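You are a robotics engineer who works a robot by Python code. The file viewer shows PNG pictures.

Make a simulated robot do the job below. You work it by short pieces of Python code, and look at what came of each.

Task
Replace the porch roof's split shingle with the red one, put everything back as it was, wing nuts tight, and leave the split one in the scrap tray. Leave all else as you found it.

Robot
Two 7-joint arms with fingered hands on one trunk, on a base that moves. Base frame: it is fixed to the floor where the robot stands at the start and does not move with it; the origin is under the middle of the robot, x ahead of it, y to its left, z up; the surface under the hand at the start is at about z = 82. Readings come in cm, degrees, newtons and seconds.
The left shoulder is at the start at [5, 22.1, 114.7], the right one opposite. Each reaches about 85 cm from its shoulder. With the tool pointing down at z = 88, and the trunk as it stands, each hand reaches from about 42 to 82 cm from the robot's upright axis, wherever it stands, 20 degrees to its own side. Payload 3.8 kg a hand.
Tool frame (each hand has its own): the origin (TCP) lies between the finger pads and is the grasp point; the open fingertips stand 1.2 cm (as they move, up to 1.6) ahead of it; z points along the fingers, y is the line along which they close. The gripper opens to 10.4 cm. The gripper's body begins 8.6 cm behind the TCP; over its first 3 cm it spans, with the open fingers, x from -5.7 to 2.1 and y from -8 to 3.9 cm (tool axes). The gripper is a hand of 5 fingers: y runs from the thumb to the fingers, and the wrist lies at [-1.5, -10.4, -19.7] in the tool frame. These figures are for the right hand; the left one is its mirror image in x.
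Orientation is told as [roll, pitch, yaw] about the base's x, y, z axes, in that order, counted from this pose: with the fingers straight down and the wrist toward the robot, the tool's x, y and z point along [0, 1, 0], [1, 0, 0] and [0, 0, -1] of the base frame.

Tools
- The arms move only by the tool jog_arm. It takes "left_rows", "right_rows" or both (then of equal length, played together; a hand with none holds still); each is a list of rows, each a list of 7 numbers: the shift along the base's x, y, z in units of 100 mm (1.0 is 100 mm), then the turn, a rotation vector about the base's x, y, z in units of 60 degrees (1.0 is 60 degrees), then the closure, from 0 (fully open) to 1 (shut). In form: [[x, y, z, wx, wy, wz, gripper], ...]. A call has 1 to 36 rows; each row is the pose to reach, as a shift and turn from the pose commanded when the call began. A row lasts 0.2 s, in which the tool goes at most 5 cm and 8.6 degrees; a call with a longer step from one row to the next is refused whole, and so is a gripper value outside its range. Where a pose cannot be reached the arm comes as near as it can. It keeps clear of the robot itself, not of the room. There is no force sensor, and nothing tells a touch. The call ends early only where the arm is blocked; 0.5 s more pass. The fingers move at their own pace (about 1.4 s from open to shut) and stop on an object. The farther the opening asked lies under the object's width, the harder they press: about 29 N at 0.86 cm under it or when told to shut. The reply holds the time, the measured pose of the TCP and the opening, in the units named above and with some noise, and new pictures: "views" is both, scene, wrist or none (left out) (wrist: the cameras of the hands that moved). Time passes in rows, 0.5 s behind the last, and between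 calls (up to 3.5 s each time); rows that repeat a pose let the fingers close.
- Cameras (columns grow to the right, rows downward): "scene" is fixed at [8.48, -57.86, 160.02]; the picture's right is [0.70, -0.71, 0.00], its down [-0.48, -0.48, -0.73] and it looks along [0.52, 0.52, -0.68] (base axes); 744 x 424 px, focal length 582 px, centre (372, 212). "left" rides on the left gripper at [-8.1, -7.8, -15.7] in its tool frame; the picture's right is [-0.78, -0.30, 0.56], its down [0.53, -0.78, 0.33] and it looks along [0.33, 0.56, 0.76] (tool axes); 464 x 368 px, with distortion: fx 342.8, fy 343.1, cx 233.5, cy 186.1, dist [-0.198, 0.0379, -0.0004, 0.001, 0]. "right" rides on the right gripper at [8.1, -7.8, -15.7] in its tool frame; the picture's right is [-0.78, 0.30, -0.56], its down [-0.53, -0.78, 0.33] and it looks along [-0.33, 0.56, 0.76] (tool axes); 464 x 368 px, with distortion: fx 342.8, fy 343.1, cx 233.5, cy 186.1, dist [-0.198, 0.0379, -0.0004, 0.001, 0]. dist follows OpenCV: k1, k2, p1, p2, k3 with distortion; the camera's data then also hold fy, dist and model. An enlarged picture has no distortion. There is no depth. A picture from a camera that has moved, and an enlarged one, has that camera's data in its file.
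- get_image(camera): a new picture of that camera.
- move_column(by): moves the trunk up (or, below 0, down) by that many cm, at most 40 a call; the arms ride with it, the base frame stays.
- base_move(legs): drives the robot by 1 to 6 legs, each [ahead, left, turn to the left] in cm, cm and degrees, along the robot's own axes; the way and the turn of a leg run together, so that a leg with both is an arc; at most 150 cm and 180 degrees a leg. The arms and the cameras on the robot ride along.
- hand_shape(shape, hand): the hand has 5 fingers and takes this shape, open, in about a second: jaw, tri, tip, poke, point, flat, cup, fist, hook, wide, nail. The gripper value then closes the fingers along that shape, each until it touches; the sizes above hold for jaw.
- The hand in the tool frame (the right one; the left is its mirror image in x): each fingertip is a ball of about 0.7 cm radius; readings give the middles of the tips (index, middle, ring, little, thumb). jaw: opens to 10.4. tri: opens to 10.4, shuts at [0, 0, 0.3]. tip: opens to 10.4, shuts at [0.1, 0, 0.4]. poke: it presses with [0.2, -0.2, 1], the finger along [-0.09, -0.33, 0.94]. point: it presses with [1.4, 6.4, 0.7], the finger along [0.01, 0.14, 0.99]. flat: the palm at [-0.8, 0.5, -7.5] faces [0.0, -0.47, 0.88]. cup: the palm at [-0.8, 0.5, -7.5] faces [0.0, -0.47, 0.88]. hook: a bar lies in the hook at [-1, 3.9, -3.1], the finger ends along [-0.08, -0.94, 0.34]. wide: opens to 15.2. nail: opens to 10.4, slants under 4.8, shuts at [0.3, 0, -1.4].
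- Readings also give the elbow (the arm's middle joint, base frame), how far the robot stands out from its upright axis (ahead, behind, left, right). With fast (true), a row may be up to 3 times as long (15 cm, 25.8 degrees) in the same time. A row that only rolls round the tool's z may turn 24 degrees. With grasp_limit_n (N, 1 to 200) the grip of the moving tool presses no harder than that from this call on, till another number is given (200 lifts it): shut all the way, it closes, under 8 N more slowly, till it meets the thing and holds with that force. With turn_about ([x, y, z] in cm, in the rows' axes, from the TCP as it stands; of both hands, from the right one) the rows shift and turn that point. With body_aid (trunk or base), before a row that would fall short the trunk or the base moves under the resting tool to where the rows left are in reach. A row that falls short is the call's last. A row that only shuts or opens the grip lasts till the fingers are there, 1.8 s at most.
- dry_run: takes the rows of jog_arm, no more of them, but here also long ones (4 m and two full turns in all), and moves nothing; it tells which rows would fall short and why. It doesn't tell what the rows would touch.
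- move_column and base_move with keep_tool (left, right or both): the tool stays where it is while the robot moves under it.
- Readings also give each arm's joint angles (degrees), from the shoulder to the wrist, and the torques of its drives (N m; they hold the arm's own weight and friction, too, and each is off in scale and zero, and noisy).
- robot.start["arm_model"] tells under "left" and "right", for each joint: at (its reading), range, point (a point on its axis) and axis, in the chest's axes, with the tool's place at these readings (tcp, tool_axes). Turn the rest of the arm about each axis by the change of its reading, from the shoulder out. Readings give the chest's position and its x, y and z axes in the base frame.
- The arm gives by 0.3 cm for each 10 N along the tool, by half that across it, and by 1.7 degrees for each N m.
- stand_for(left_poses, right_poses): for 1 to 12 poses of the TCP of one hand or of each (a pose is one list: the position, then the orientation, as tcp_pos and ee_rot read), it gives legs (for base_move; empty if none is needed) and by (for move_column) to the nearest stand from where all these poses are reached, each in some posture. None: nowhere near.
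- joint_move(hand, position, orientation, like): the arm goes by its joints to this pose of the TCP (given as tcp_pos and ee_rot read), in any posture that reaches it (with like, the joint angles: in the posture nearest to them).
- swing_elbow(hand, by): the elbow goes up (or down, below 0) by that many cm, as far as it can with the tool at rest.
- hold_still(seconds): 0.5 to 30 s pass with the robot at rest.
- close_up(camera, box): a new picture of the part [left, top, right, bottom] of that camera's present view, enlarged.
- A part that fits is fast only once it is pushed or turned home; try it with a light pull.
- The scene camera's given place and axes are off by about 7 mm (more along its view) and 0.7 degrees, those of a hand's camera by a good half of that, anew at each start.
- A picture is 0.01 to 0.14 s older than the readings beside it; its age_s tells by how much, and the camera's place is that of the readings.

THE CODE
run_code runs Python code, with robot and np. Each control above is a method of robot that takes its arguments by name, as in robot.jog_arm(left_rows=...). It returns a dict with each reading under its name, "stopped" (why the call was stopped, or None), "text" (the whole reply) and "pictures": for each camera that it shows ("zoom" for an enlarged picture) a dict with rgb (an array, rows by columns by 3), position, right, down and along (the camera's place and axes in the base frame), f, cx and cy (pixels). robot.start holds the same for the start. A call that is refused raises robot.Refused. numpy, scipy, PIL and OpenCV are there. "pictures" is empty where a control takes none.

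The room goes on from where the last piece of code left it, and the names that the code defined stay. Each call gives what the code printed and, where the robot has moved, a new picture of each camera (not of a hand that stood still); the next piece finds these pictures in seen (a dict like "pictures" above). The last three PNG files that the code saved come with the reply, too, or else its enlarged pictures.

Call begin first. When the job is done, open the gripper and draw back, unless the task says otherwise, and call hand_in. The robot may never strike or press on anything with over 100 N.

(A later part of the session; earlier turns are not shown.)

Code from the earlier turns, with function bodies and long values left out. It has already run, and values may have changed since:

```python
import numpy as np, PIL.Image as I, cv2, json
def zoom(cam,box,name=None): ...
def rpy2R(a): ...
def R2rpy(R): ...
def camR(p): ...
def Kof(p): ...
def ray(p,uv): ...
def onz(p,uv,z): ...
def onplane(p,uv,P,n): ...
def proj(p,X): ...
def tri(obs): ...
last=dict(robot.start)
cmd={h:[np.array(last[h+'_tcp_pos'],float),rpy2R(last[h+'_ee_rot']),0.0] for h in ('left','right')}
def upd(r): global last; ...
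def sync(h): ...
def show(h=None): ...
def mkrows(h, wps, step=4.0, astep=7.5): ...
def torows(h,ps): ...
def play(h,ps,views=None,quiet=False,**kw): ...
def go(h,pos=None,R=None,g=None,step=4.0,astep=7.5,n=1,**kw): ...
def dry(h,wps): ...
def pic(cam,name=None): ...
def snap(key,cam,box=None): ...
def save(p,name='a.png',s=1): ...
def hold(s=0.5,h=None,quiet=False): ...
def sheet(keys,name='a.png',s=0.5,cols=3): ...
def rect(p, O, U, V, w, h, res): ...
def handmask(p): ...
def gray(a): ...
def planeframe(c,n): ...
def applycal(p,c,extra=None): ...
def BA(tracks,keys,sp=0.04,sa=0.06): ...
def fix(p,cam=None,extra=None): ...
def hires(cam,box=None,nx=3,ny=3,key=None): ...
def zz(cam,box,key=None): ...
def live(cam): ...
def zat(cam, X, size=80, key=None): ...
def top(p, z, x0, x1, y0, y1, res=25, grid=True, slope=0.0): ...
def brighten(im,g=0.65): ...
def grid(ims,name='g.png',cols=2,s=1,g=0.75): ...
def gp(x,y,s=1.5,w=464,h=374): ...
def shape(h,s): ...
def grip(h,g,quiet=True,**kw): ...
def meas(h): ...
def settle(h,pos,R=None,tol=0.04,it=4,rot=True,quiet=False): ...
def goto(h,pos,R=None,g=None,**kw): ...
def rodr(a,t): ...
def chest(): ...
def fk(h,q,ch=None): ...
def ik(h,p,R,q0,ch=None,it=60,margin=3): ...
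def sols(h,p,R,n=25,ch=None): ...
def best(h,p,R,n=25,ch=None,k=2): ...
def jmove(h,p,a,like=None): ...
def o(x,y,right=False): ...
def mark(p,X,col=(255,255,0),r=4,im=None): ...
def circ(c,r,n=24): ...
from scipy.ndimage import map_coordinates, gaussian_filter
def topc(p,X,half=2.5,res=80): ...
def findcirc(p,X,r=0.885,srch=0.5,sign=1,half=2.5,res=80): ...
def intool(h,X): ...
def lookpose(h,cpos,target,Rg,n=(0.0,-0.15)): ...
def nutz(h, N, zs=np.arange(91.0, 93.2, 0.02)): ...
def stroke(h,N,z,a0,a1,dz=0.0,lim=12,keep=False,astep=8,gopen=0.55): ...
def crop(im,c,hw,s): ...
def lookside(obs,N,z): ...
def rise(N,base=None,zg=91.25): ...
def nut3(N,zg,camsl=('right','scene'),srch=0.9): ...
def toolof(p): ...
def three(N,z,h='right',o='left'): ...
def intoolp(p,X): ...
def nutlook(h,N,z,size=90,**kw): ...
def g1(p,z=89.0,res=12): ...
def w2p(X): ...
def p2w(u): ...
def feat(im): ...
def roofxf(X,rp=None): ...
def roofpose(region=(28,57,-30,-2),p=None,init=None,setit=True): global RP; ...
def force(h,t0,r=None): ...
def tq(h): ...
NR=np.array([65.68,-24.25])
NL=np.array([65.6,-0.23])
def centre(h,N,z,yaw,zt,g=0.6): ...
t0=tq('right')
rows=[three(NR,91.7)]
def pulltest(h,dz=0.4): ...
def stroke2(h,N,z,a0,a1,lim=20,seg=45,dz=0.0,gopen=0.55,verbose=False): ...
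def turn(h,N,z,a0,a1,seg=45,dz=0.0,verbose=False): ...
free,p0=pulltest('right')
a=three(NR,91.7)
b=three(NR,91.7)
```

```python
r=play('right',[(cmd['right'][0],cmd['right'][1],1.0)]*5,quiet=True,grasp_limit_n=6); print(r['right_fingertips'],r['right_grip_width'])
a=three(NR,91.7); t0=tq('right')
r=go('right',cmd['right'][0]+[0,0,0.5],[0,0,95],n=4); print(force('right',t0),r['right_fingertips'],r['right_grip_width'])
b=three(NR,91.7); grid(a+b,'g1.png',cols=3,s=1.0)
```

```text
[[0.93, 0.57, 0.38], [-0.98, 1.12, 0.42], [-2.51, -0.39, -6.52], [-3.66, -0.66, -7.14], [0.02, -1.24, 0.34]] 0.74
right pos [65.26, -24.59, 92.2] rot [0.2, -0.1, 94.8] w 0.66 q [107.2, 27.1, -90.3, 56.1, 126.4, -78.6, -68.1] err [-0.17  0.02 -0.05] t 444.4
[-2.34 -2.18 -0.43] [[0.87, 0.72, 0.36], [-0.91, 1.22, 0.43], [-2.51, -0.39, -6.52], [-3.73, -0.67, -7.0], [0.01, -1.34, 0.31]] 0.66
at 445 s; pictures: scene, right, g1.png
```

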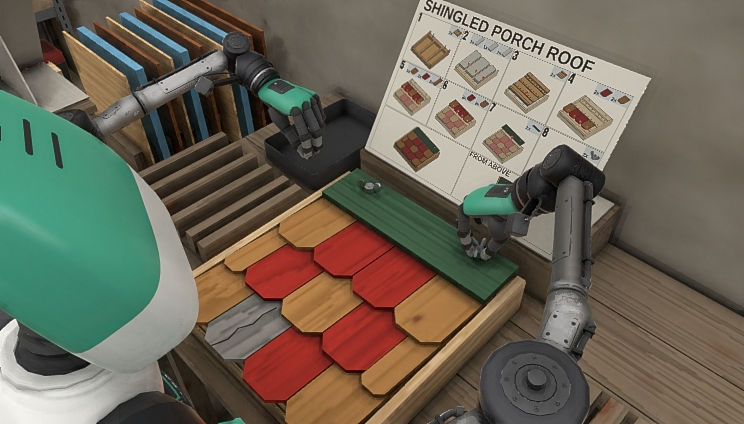

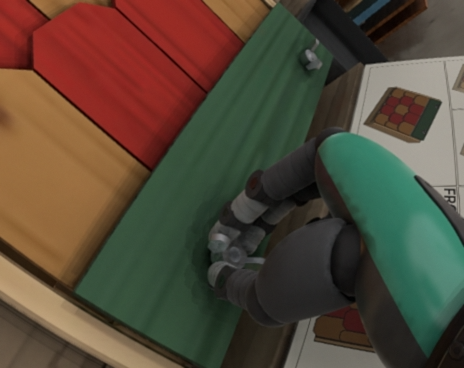

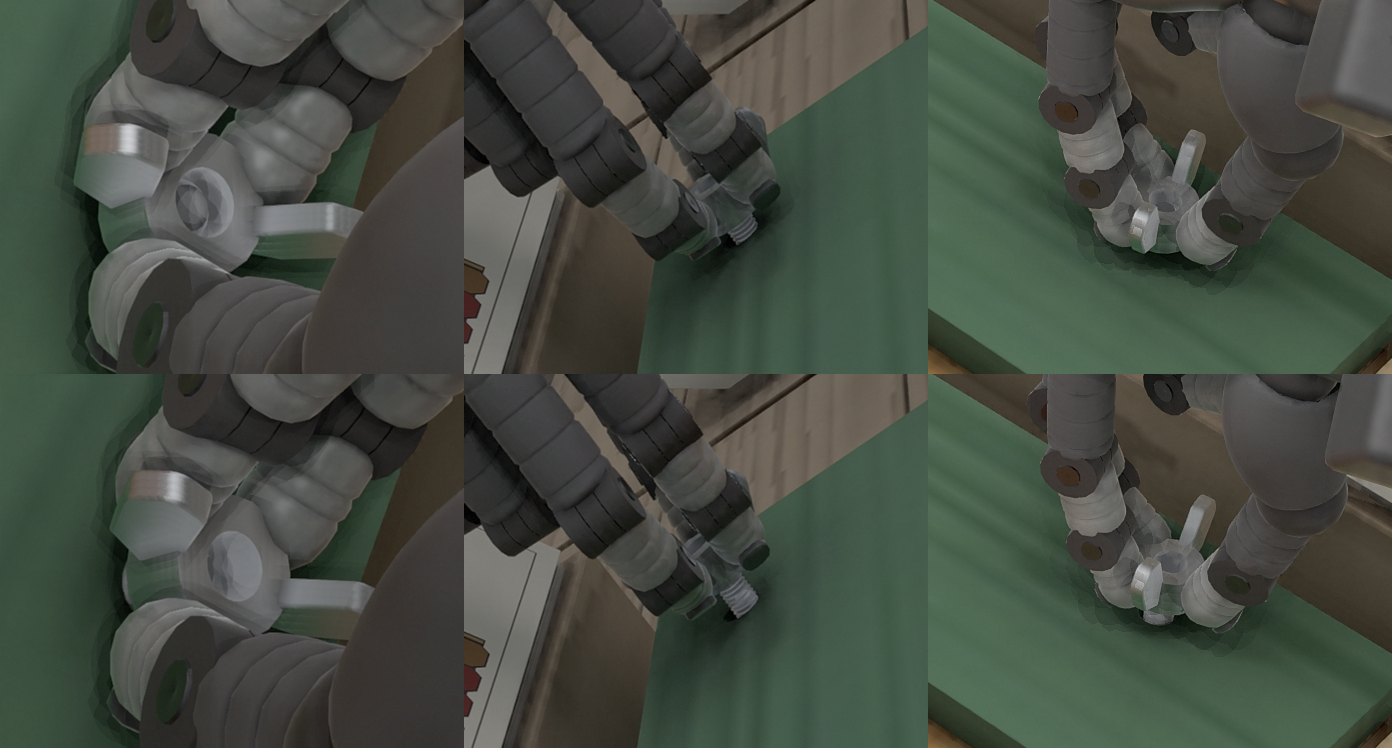

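```python
go('right',cmd['right'][0]+[0,0,1.5],step=0.4,quiet=True)
go('right',[65,-27,97],[0,0,20],step=2,astep=6)
a=three(cmd['right'][0][:2],96.5)
go('right',[66,-46,96],[0,0,20],step=2.5)
go('right',[66,-46,85.5],step=1.5); hold(0.5,'right'); print(last['right_elbow'],last['right_fingertips'])
grid(a+[zat('right',cmd['right'][0],100)['rgb'],zat('scene',cmd['right'][0],124)['rgb'][25:399,140:604],zat('scene',np.r_[NR,91],124)['rgb'][25:399,140:604]],'g1.png',cols=3)
```

```text
right pos [64.98, -26.99, 97.02] rot [0.2, -0.3, 19.8] w 0.73 q [128.2, 41.6, -109.8, 94.3, 88.0, -54.9, 36.2] err [-0.02  0.01  0.02] t 448.6
right pos [65.96, -46.18, 96.04] rot [0.1, -0.1, 20.0] w 0.73 q [124.1, 61.4, -107.8, 87.0, 97.3, -55.2, 5.0] err [-0.04 -0.18  0.04] t 451.0
right pos [65.99, -46.03, 85.45] rot [0.1, -0.1, 20.0] w 0.73 q [115.9, 61.8, -112.9, 88.7, 92.3, -42.3, 7.3] err [-0.01 -0.03 -0.05] t 452.7
right pos [65.99, -46.02, 85.47] rot [0.1, -0.1, 20.0] w 0.73 q [115.9, 61.9, -112.9, 88.8, 92.3, -42.3, 7.3] err [-0.01 -0.02 -0.03] t 453.2
[26.42, -62.08, 111.13] [[0.81, 0.6, 0.44], [-0.85, 1.13, 0.52], [-2.53, -0.52, -6.29], [-3.78, -0.72, -6.9], [0.01, -1.34, 0.31]]
at 453 s; pictures: scene, right, g1.png
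```

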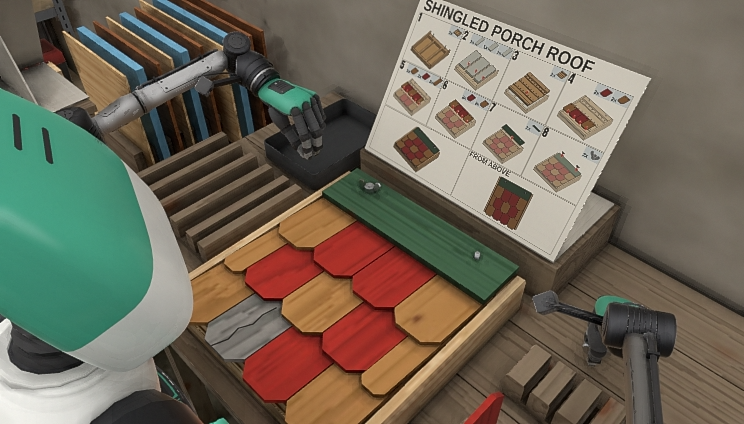

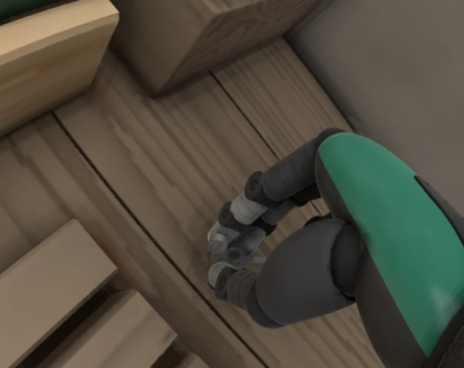

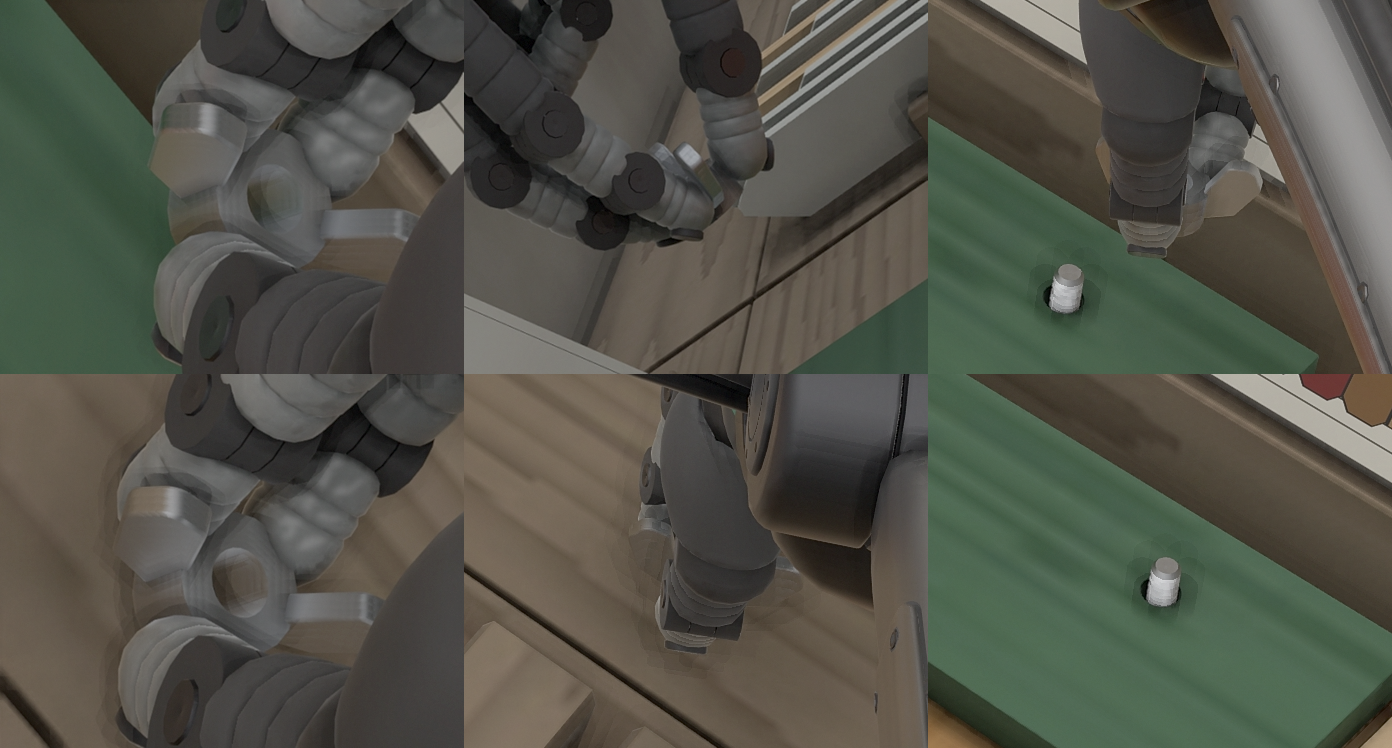

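```python
def touch(h,d,maxd,step=0.15,thr=3.5,verbose=True):
    d=np.array(d,float); d/=np.linalg.norm(d); p0=cmd[h][0].copy(); s=step
    go(h,p0+d*s,quiet=True); t0=tq(h); e0=meas(h)[0]-cmd[h][0]
    while s<maxd-1e-6:
        s=min(maxd,s+step); r=go(h,p0+d*s,quiet=True); F=force(h,t0)
        if verbose: print('  ',cmd[h][0],'lag',round(-(meas(h)[0]-cmd[h][0]-e0)@d,2),'F',F)
        if r['stopped'] or F@d>thr: return True
    return False
go('right',[66,-46,84.2],step=0.5,quiet=True)
print(touch('right',[0,0,-1],1.4))
grid([zat('right',cmd['right'][0],100)['rgb'],zat('scene',cmd['right'][0],124)['rgb'][25:399,140:604]],'g1.png')
```

```text
[ 66.  -46.   83.9] lag -0.05 F [-1.41 -0.49  0.84]
   [ 66.   -46.    83.75] lag 0.07 F [-0.04  0.35  0.11]
   [ 66.  -46.   83.6] lag 0.05 F [-0.01  0.23 -0.17]
   [ 66.   -46.    83.45] lag 0.15 F [-0.02  0.24 -0.18]
   [ 66.  -46.   83.3] lag 0.05 F [-0.25  0.29  0.19]
   [ 66.   -46.    83.15] lag 0.15 F [-0.24  0.1  -0.55]
   [ 66. -46.  83.] lag 0.26 F [-2.57 -0.86 -1.16]
   [ 66.   -46.    82.85] lag 0.17 F [-1.3   1.06 -4.94]
True
at 459 s; pictures: scene, right, g1.png
```

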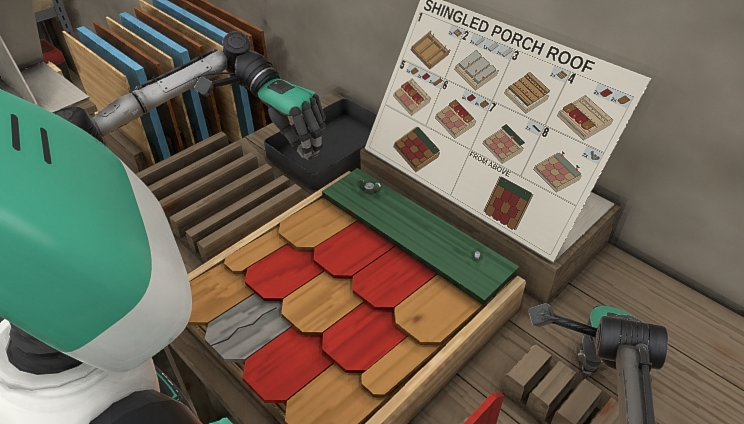

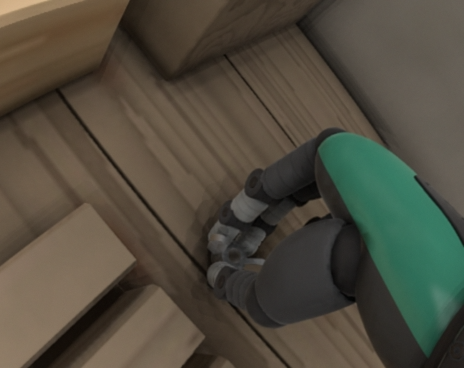

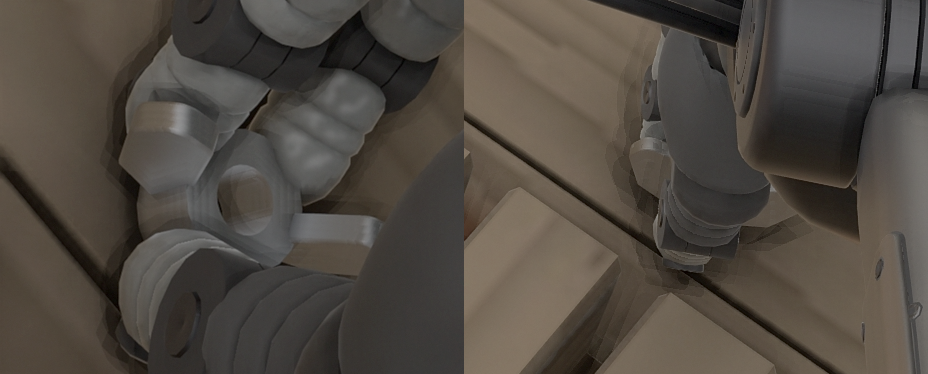

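```python
def ramp(h,g0,g1,n=6,**kw):
    return play(h,[(cmd[h][0],cmd[h][1],float(g)) for g in np.linspace(g0,g1,n)],quiet=True,**kw)
go('right',[66,-46,83.08],quiet=True)
ramp('right',0.9,0.6,6)
a=zat('right',[66,-46,83],100)['rgb']
go('right',[66,-46,90],step=1.5); hold(0.5,quiet=True)
p,d,im=nutlook('right',[66,-46],83.2)
grid([a,p['rgb'],im],'g1.png',cols=3)
```

```text
right pos [65.99, -46.09, 89.95] rot [0.2, -0.1, 20.0] w 4.1 q [119.7, 62.3, -110.6, 88.9, 94.3, -48.0, 6.4] err [-0.01 -0.09 -0.05] t 463.5
hub [ 66.05 -46.2   83.2 ] score 21.1 in tool [-0.17 -0.18  6.81] hub-tcp [-0.11 -0.19 -6.82]
at 464 s; pictures: scene, right, g1.png
```

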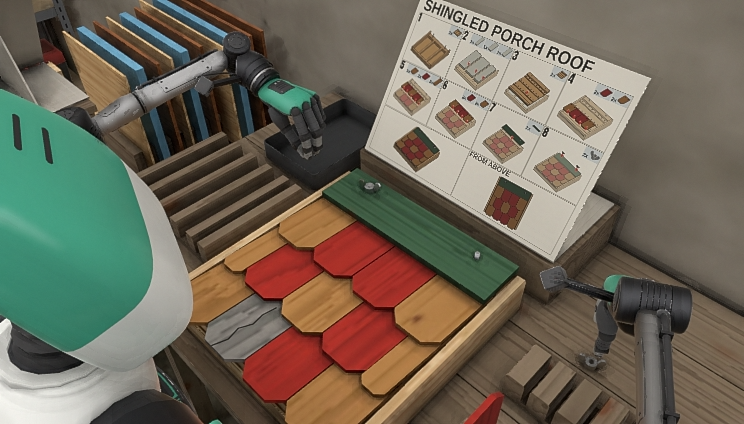

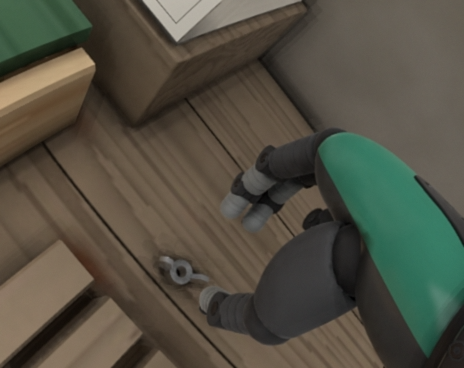

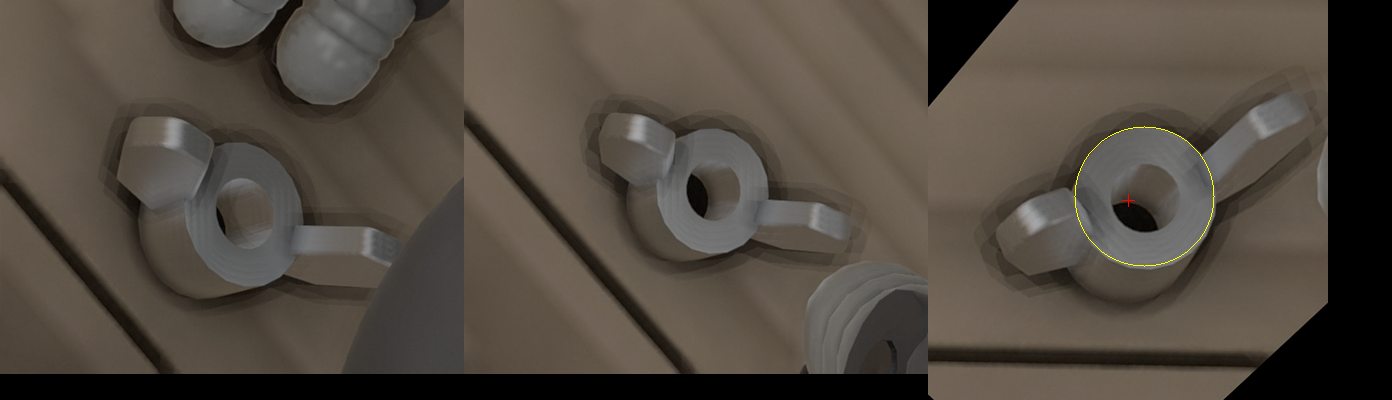

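```python
NUT_R_PARK=(np.array([66.05,-46.2]),22)
go('right',[62,-42,102],step=3,quiet=True)
p_,R_=lookpose('right',np.array([48,-38,111.]),np.r_[NL,91.5],[0,0,70],n=(-0.1,-0.3)); print(p_,R2rpy(R_))
go('right',p_,R_)
go('left',[63,4,99],[0,0,-20],g=0.6); go('left',np.r_[NL,94.5],[0,0,30]); hold(0.5,quiet=True)
def wing(p,c,dz=1.02):
    im=topc(p,c+[0,0,dz],2.5,80); g=gaussian_filter(im.astype(float).min(2),2); th=np.radians(np.arange(0,180,1.0)); rr=np.linspace(1.3,1.75,8)
    sc=0
    for s in (1,-1):
        v=map_coordinates(g,[200-s*np.outer(np.cos(th),rr)*80,200-s*np.outer(np.sin(th),rr)*80],order=1).mean(1); sc=sc+v
    sc=gaussian_filter(sc,3,mode='wrap'); a=th[sc.argmax()]
    im=im.copy(); cv2.line(im,(int(200-170*np.sin(a)),int(200-170*np.cos(a))),(int(200+170*np.sin(a)),int(200+170*np.cos(a))),(255,255,0),1)
    return np.degrees(a)-90,im
p=zat('left',np.r_[NL,91.5],100); c,s,im=findcirc(p,np.r_[NL,91.25]); w,im2=wing(p,c); print(c,s,w,c-toolof(p)[0],cmd['left'][0])
X,s,a,im3=rise(NL); print(X,s)
print(dry('left',[(np.r_[NL,91.3],[0,0,a_]) for a_ in (30,60,88,60,30,0,-30,-60,-92)]))
grid([im,im2,a,zat('right',np.r_[NL,91.5],78)['rgb']],'g1.png',cols=4)
```

```text
[ 60.02 -29.05  98.52] [ -1.16 -18.01  71.64]
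right pos [60.0, -29.19, 98.56] rot [-1.3, -18.1, 71.5] w 4.13 q [112.2, 59.1, -93.2, 94.3, 132.4, -51.4, -48.4] err [-0.02 -0.14  0.04] t 467.5
left pos [63.06, 4.18, 99.28] rot [0.0, -0.4, -19.9] w 4.1 q [112.5, 56.3, -84.9, 99.3, 82.2, -68.0, 25.6] err [0.06 0.18 0.28] t 470.0
left pos [65.66, -0.26, 94.53] rot [-0.2, -0.1, 29.9] w 4.1 q [112.8, 36.2, -93.4, 92.4, 61.5, -89.3, 85.6] err [ 0.06 -0.03  0.03] t 472.0
[65.4  -0.7  91.25] 20.1863525636509 23.0 [-0.23 -0.32 -3.24] [65.6  -0.23 94.5 ]
[65.71 -0.34 90.84] 13.250984614159218
every row is in reach
left fingertips at the last pose, as now bent (base frame): [[64.6, -2.9, 90.9], [66.3, -3.1, 90.9], [68.1, 0.4, 96.8], [69.2, 0.4, 97.5], [65.7, 2.7, 91.0]]
at 472 s; pictures: scene, right, left, g1.png
```

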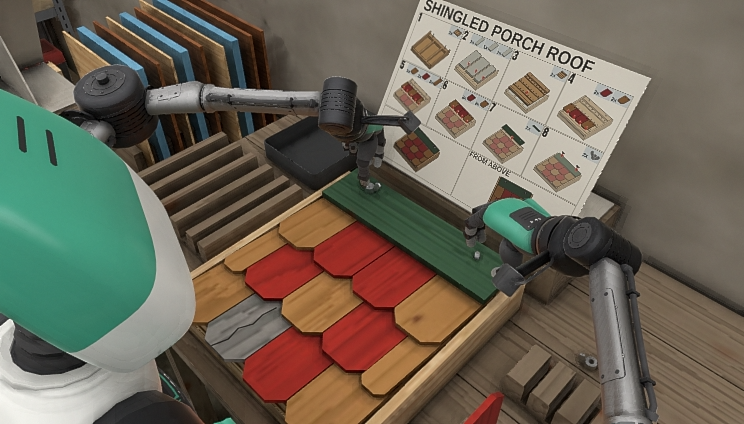

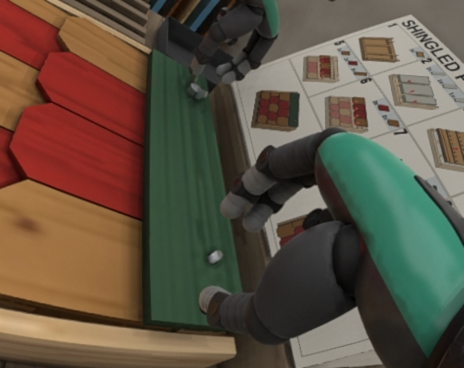

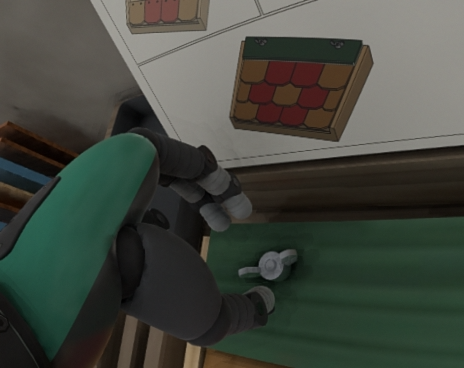

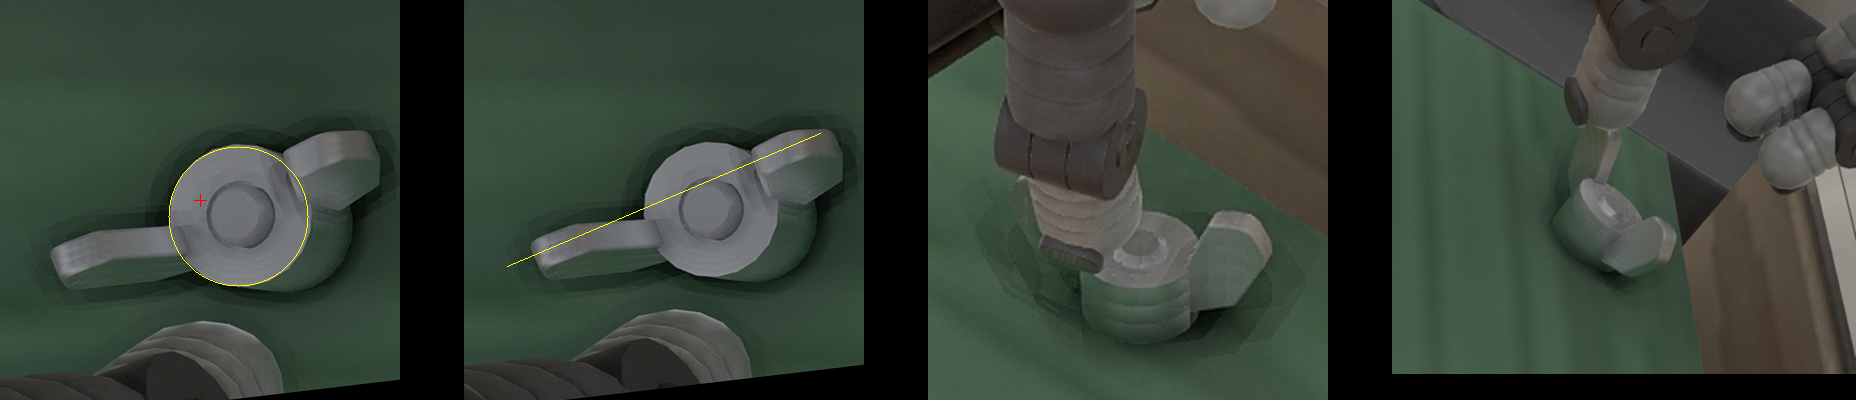

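```python
NL=np.array([65.42,-0.6])
im=centre('left',NL,91.3,23,91.25); NLc=cmd['left'][0][:2].copy(); print(NLc)
grip('left',1.0,grasp_limit_n=20)
ok=turn('left',NLc,91.3,23,88,seg=25,verbose=True); turnL=88; ims=[]
for i in range(3):
    if not ok: break
    grip('left',0.55)
    p=zat('left',np.r_[NL,91.5],100); c,s,im=findcirc(p,np.r_[NL,91.25+0.125*turnL/360]); w,im2=wing(p,c); ims.append(im2); print(turnL,c,round(s,1),'wing',w,'hub-tcp',c-toolof(p)[0])
    if abs((w-88+90)%180-90)>22: print('wing off'); ok=False; break
    ok=stroke2('left',NLc,91.28+0.125*turnL/360,-92,88,dz=0.06); turnL+=180
print(ok,turnL); grid(ims,'g1.png',cols=3)
```

```text
hub [65.2  -0.69 91.25] score 19.1 in tool [0.05 0.   0.16] hub-tcp [-0.01  0.04 -0.16]
[65.41 -0.56]
   23 err [ 0.07 -0.12 -0.04] [-0.92  1.03  0.33  0.84  1.2   0.35 -0.09 -1.27  0.18] 1.19
   45 err [ 0.08 -0.22  0.06] [-0.88  0.94  0.32  1.01  1.21  0.31  0.2  -1.17  0.22] 1.03
   66 err [ 0.02 -0.15  0.05] [-0.87  1.    0.26  0.94  1.15  0.3   0.05 -1.21  0.16] 1.03
   88 err [ 0.13 -0.02  0.02] [-0.87  1.    0.26  0.94  1.15  0.3   0.05 -1.21  0.16] 1.0
   worst [0.2  0.25 0.27] w 1.0
88 [65.62 -0.71 91.28] 20.0 wing 71.0 hub-tcp [ 0.14 -0.08 -0.12]
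   worst [0.23 0.23 0.39] w 0.63
268 [65.61 -0.79 91.34] 20.3 wing 69.0 hub-tcp [ 0.17 -0.01 -0.01]
   worst [0.21 0.1  0.34] w 0.59
448 [65.59 -0.65 91.41] 20.1 wing 71.0 hub-tcp [ 0.24  0.08 -0.06]
   worst [0.16 0.16 0.43] w 0.74
True 628
at 527 s; pictures: scene, left, g1.png
```

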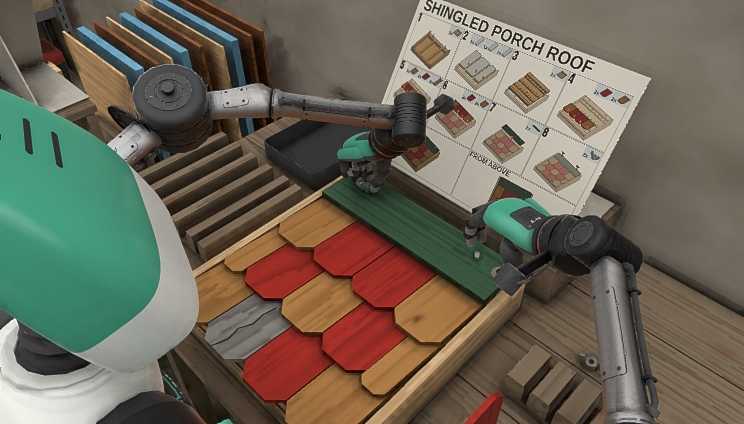

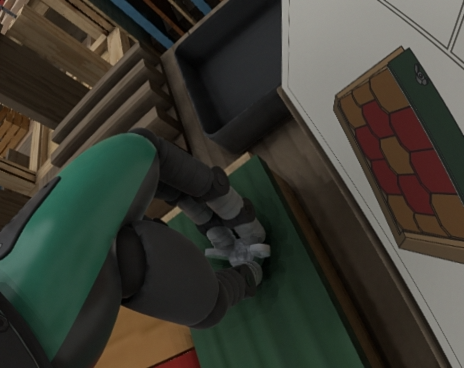

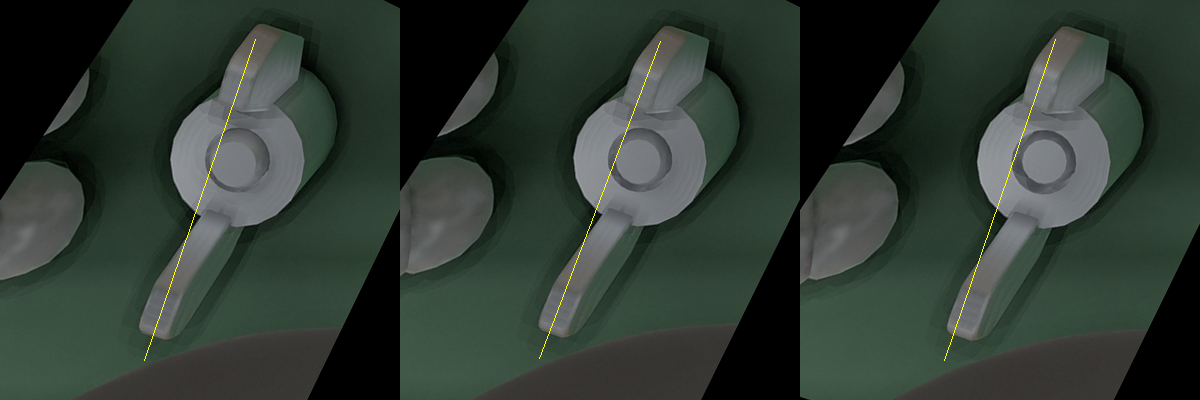

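```python
ims=[]
for i in range(4):
    if not ok: break
    grip('left',0.55)
    p=zat('left',np.r_[NL,91.5],100); c,s,im=findcirc(p,np.r_[NL,91.25+0.125*turnL/360]); w,im2=wing(p,c); ims.append(im2); print(turnL,c,round(s,1),'wing',w,'hub-tcp',c-toolof(p)[0])
    if abs((w-88+90)%180-90)>24: print('wing off'); ok=False; break
    ok=stroke2('left',NLc,91.28+0.125*turnL/360,-92,88,dz=0.06); turnL+=180
print(ok,turnL)
ims.append(zat('left',np.r_[NL,91.5],100)['rgb']); ims.append(zat('right',np.r_[NL,91.5],78)['rgb'])
grid(ims,'g1.png',cols=3)
```

```text
628 [65.51 -0.64 91.47] 20.7 wing 65.0 hub-tcp [ 0.16  0.08 -0.17]
   worst [0.11 0.39 0.4 ] w 0.97
808 [65.45 -0.6  91.53] 19.5 wing 82.0 hub-tcp [ 0.03  0.08 -0.32]
   worst [0.22 0.26 0.45] w 0.59
988 [65.58 -0.77 91.59] 20.5 wing 68.0 hub-tcp [ 0.14 -0.01 -0.08]
   worst [0.12 0.32 0.21] w 0.77
1168 [65.47 -0.67 91.66] 20.0 wing 71.0 hub-tcp [ 0.11 -0.07 -0.12]
   worst [0.17 0.33 0.38] w 0.55
True 1348
at 588 s; pictures: scene, left, g1.png
```

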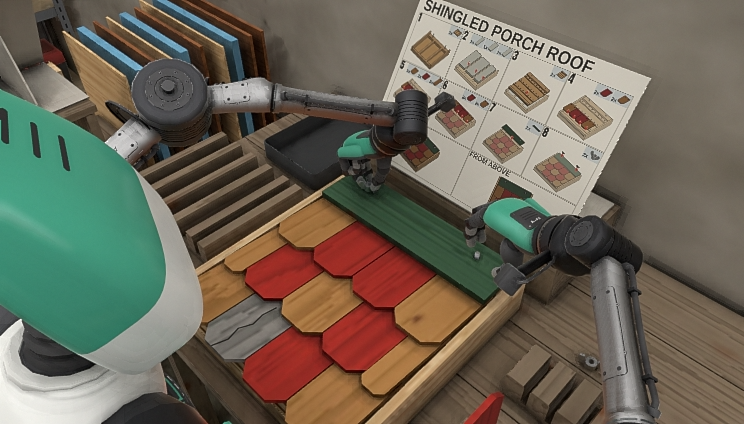

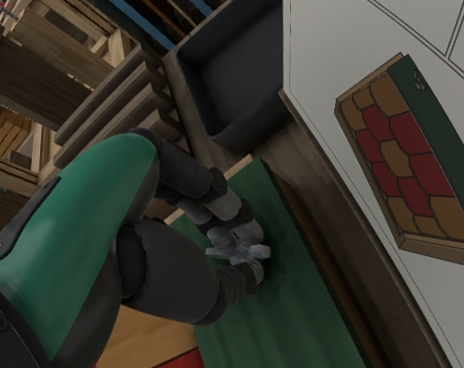

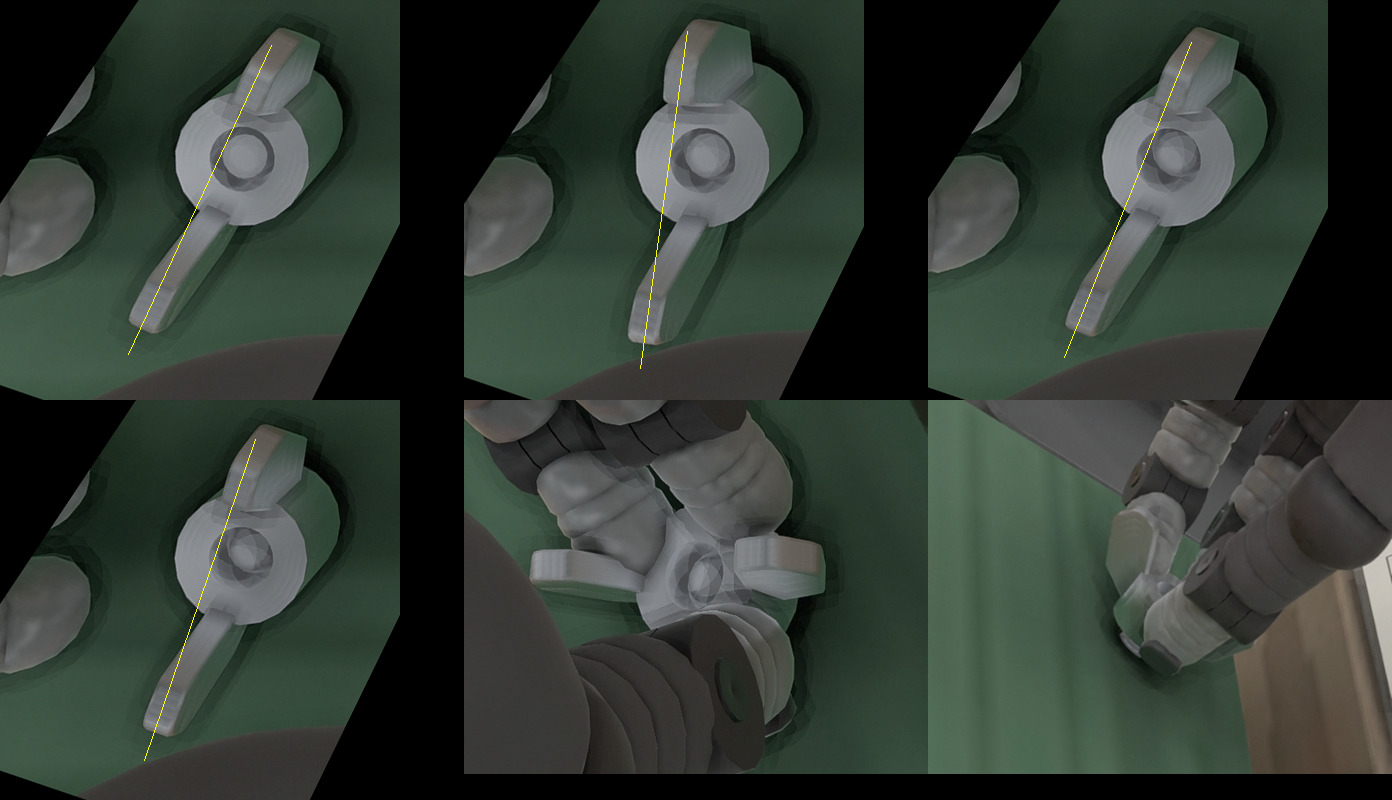

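```python
grip('left',0.55)
z=91.28+0.125*turnL/360
ok=stroke2('left',NLc,z,-92,-10,lim=18,dz=0.03,verbose=True); a=-10
def pull2(h,dz=0.3):
    p0=cmd[h][0].copy(); go(h,p0+[0,0,0.06],quiet=True); t0=tq(h)
    go(h,p0+[0,0,dz+0.06],n=2,quiet=True); F=force(h,t0); print('   pull F',F,last[h+'_fingertips'][4],last[h+'_grip_width']); return F[2],p0
Fz,p0=pull2('left')
ims=three(NL,91.7,'left','right'); 
grid(ims,'g1.png',cols=3)
```

```text
-92 err [ 0.05 -0.02  0.1 ] [-0.89  0.95  0.43  0.91  1.1   0.41  0.02 -1.32  0.21] 1.01
   -51 err [-0.02 -0.03  0.17] [-0.72  0.91  0.41  0.91  1.08  0.41 -0.08 -1.25  0.33] 0.73
   -10 err [-0.01 -0.08  0.19] [-0.81  0.99  0.43  0.85  1.11  0.36 -0.02 -1.32  0.33] 0.76
   worst [0.08 0.21 0.17] w 0.76
   pull F [-0.08  1.4   5.42] [-0.02, -1.32, 0.33] 0.67
at 602 s; pictures: scene, left, g1.png
```

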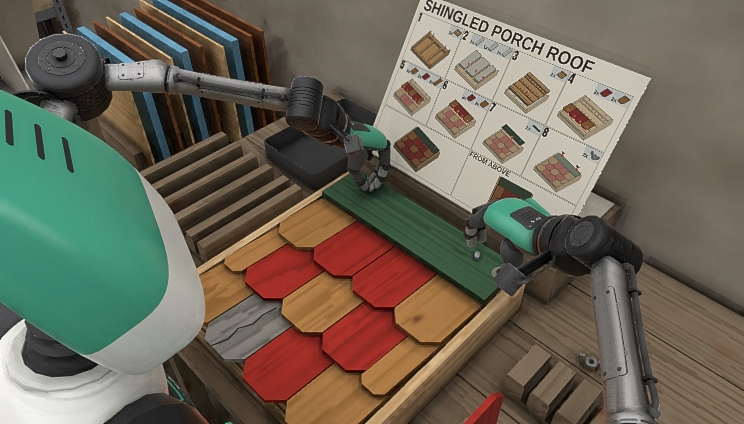

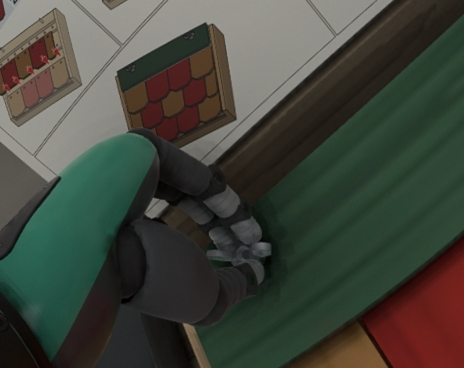

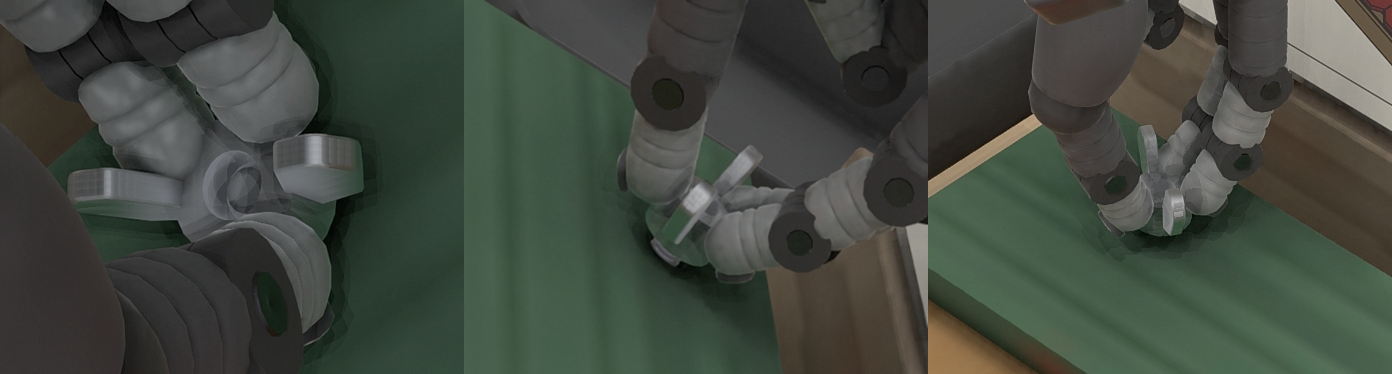

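```python
free=False; ims=[]
while a<88 and not free:
    go('left',p0-[0,0,0.08],quiet=True)
    a1=min(88,a+25); ok=turn('left',NLc,p0[2],a,a1); a=a1
    if not ok: break
    Fz,p0=pull2('left'); free=Fz<2.0; print(a,turnL+a+92,free)
    ims.append(zat('right',np.r_[NL,91.7],78)['rgb'])
if free: play('left',[(cmd['left'][0],cmd['left'][1],1.0)]*3,quiet=True,grasp_limit_n=6)
grid(ims+three(NL,91.7,'left','right'),'g1.png',cols=4)
```

```text
worst [0.1  0.34 0.29] w 0.81
   pull F [ 1.73 -1.41  4.33] [-0.08, -1.35, 0.26] 0.66
15 1455 False
   40 err [0.05 0.07 0.26] [-0.92  1.15  0.48  1.16  0.75  0.32 -0.51 -1.21  0.3 ] 0.8
   HALT
at 607 s; pictures: scene, left, g1.png
```

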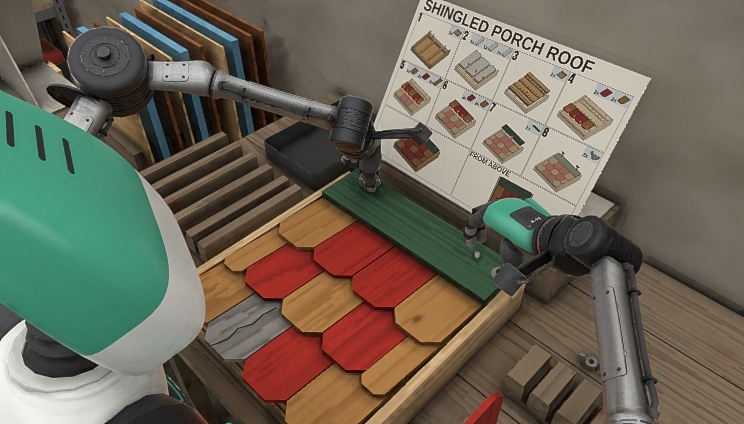

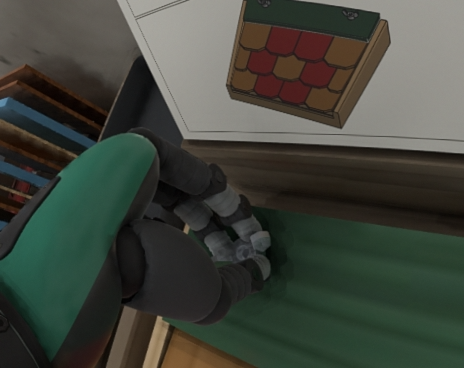

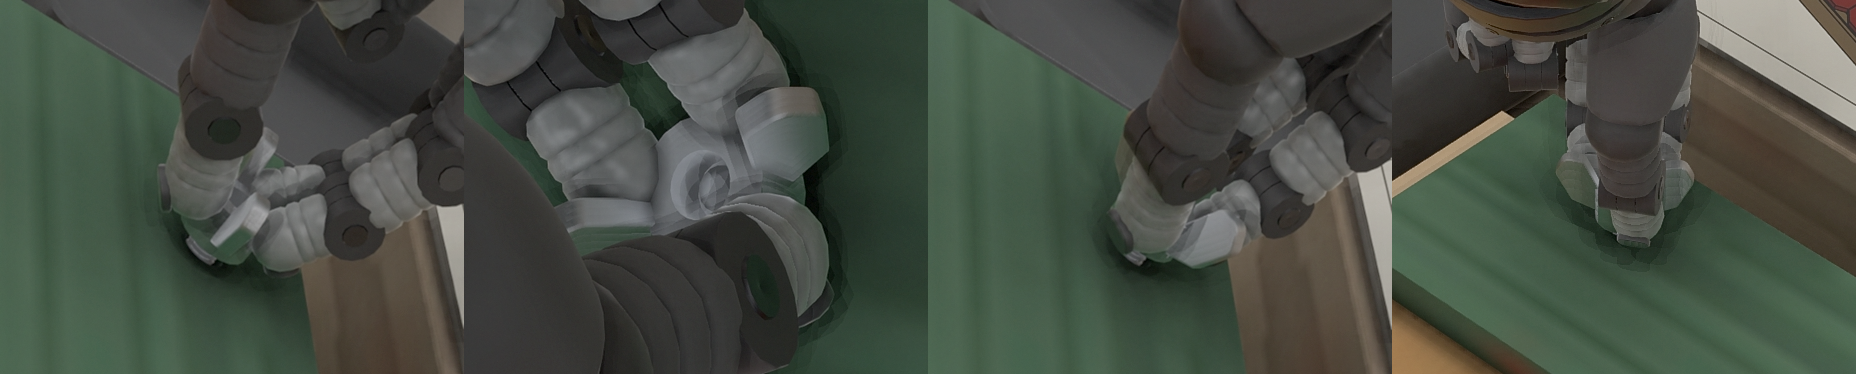

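```python
show()
r=play('left',[(cmd['left'][0],cmd['left'][1],1.0)]*4,quiet=True,grasp_limit_n=6); print(r['left_fingertips'],r['left_grip_width'])
a_=three(NL,91.7,'left','right')
Fz,p0=pull2('left',0.4)
b_=three(NL,91.7,'left','right'); grid(a_+b_,'g1.png',cols=3)
```

```text
left pos [65.46, -0.49, 92.04] rot [-0.1, 0.0, 40.0] w 0.8 q [134.5, 26.6, -123.1, 91.2, 80.4, -78.3, 102.1] err [0.05 0.07 0.26] t 606.5
right pos [60.01, -29.0, 98.39] rot [-1.0, -18.2, 71.7] w 4.13 q [118.3, 59.2, -97.7, 94.7, 135.4, -51.6, -48.8] err [-0.01  0.05 -0.13] t 606.5
[[-0.95, 1.03, 0.38], [0.97, 1.06, 0.32], [2.51, -0.48, -6.54], [3.68, -0.47, -7.01], [-0.04, -1.38, 0.31]] 0.94
   pull F [ 2.57 -0.18 -0.77] [0.18, -1.43, 0.27] 0.81
at 609 s; pictures: scene, left, g1.png
```

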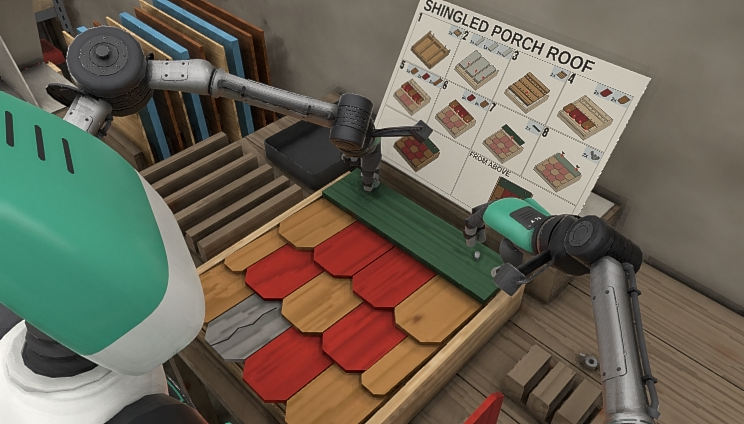

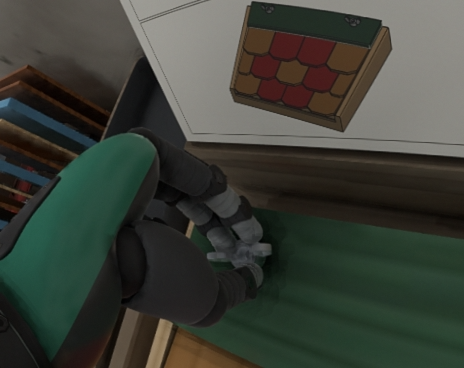

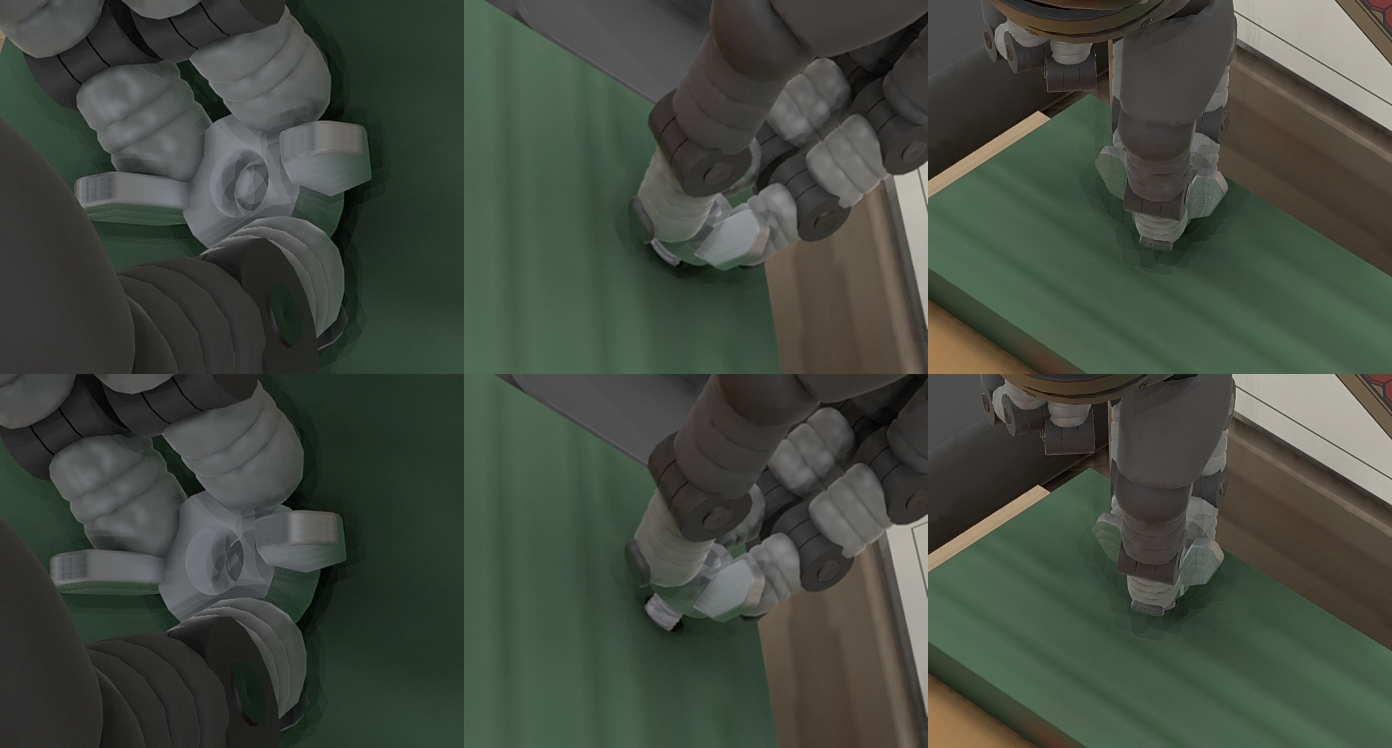

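```python
go('left',cmd['left'][0]+[0,0,1.5],step=0.4,quiet=True)
go('left',[62,4,98],[0,0,0],step=2,astep=6)
for yaw in (0,-30,-60,20):
    print(yaw,dry('left',[([45,15,98],[0,0,yaw]),([31,19,95],None),([31,19,83.2],None)]).split('\n')[0][:200],[(np.round(q),np.round(fk('left',q)[2][3])) for q in best('left',[31,19,83.2],rpy2R([0,0,yaw]),n=10,k=1)])
print(dry('left',[([66,20,98],[0,0,-10]),([69.5,21,83.5],None)]))
grid([zat('left',cmd['left'][0],100)['rgb'],zat('right',cmd['left'][0],78)['rgb']],'g1.png')
```

```text
left pos [61.96, 3.9, 97.91] rot [0.3, -0.2, -0.1] w 0.78 q [143.0, 51.0, -119.9, 106.0, 83.2, -62.8, 56.0] err [-0.04 -0.1  -0.09] t 612.2
0 left hand would fall short: row 2, 3 (row 2: joint 4 at its end (1 is at the shoulder); short by 10.5 cm and 0.0 degrees; the last pose is in reach with the trunk moved by 15.0 cm; with body_aid the r []
-30 left hand would fall short: row 2, 3 (row 2: joint 4 at its end (1 is at the shoulder); short by 3.3 cm and 0.0 degrees; the last pose is in reach with the trunk moved by 5.0 cm; with body_aid the rob []
-60 every row is in reach [(array([ 107.,  130., -101.,  138.,  -66.,   64.,  121.]), array([ -6.,  31., 106.]))]
20 left hand would fall short: row 2, 3 (row 2: joint 4 at its end (1 is at the shoulder); short by 12.2 cm and 0.0 degrees; the last pose is in reach with the trunk moved by 15.0 cm; with body_aid the r []
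every row is in reach
left fingertips at the last pose, as now bent (base frame): [[70.3, 19.9, 83.4], [70.7, 21.7, 83.4], [69.6, 23.5, 90.3], [69.7, 24.7, 90.8], [68.1, 21.2, 83.5]]
at 612 s; pictures: scene, left, g1.png
```

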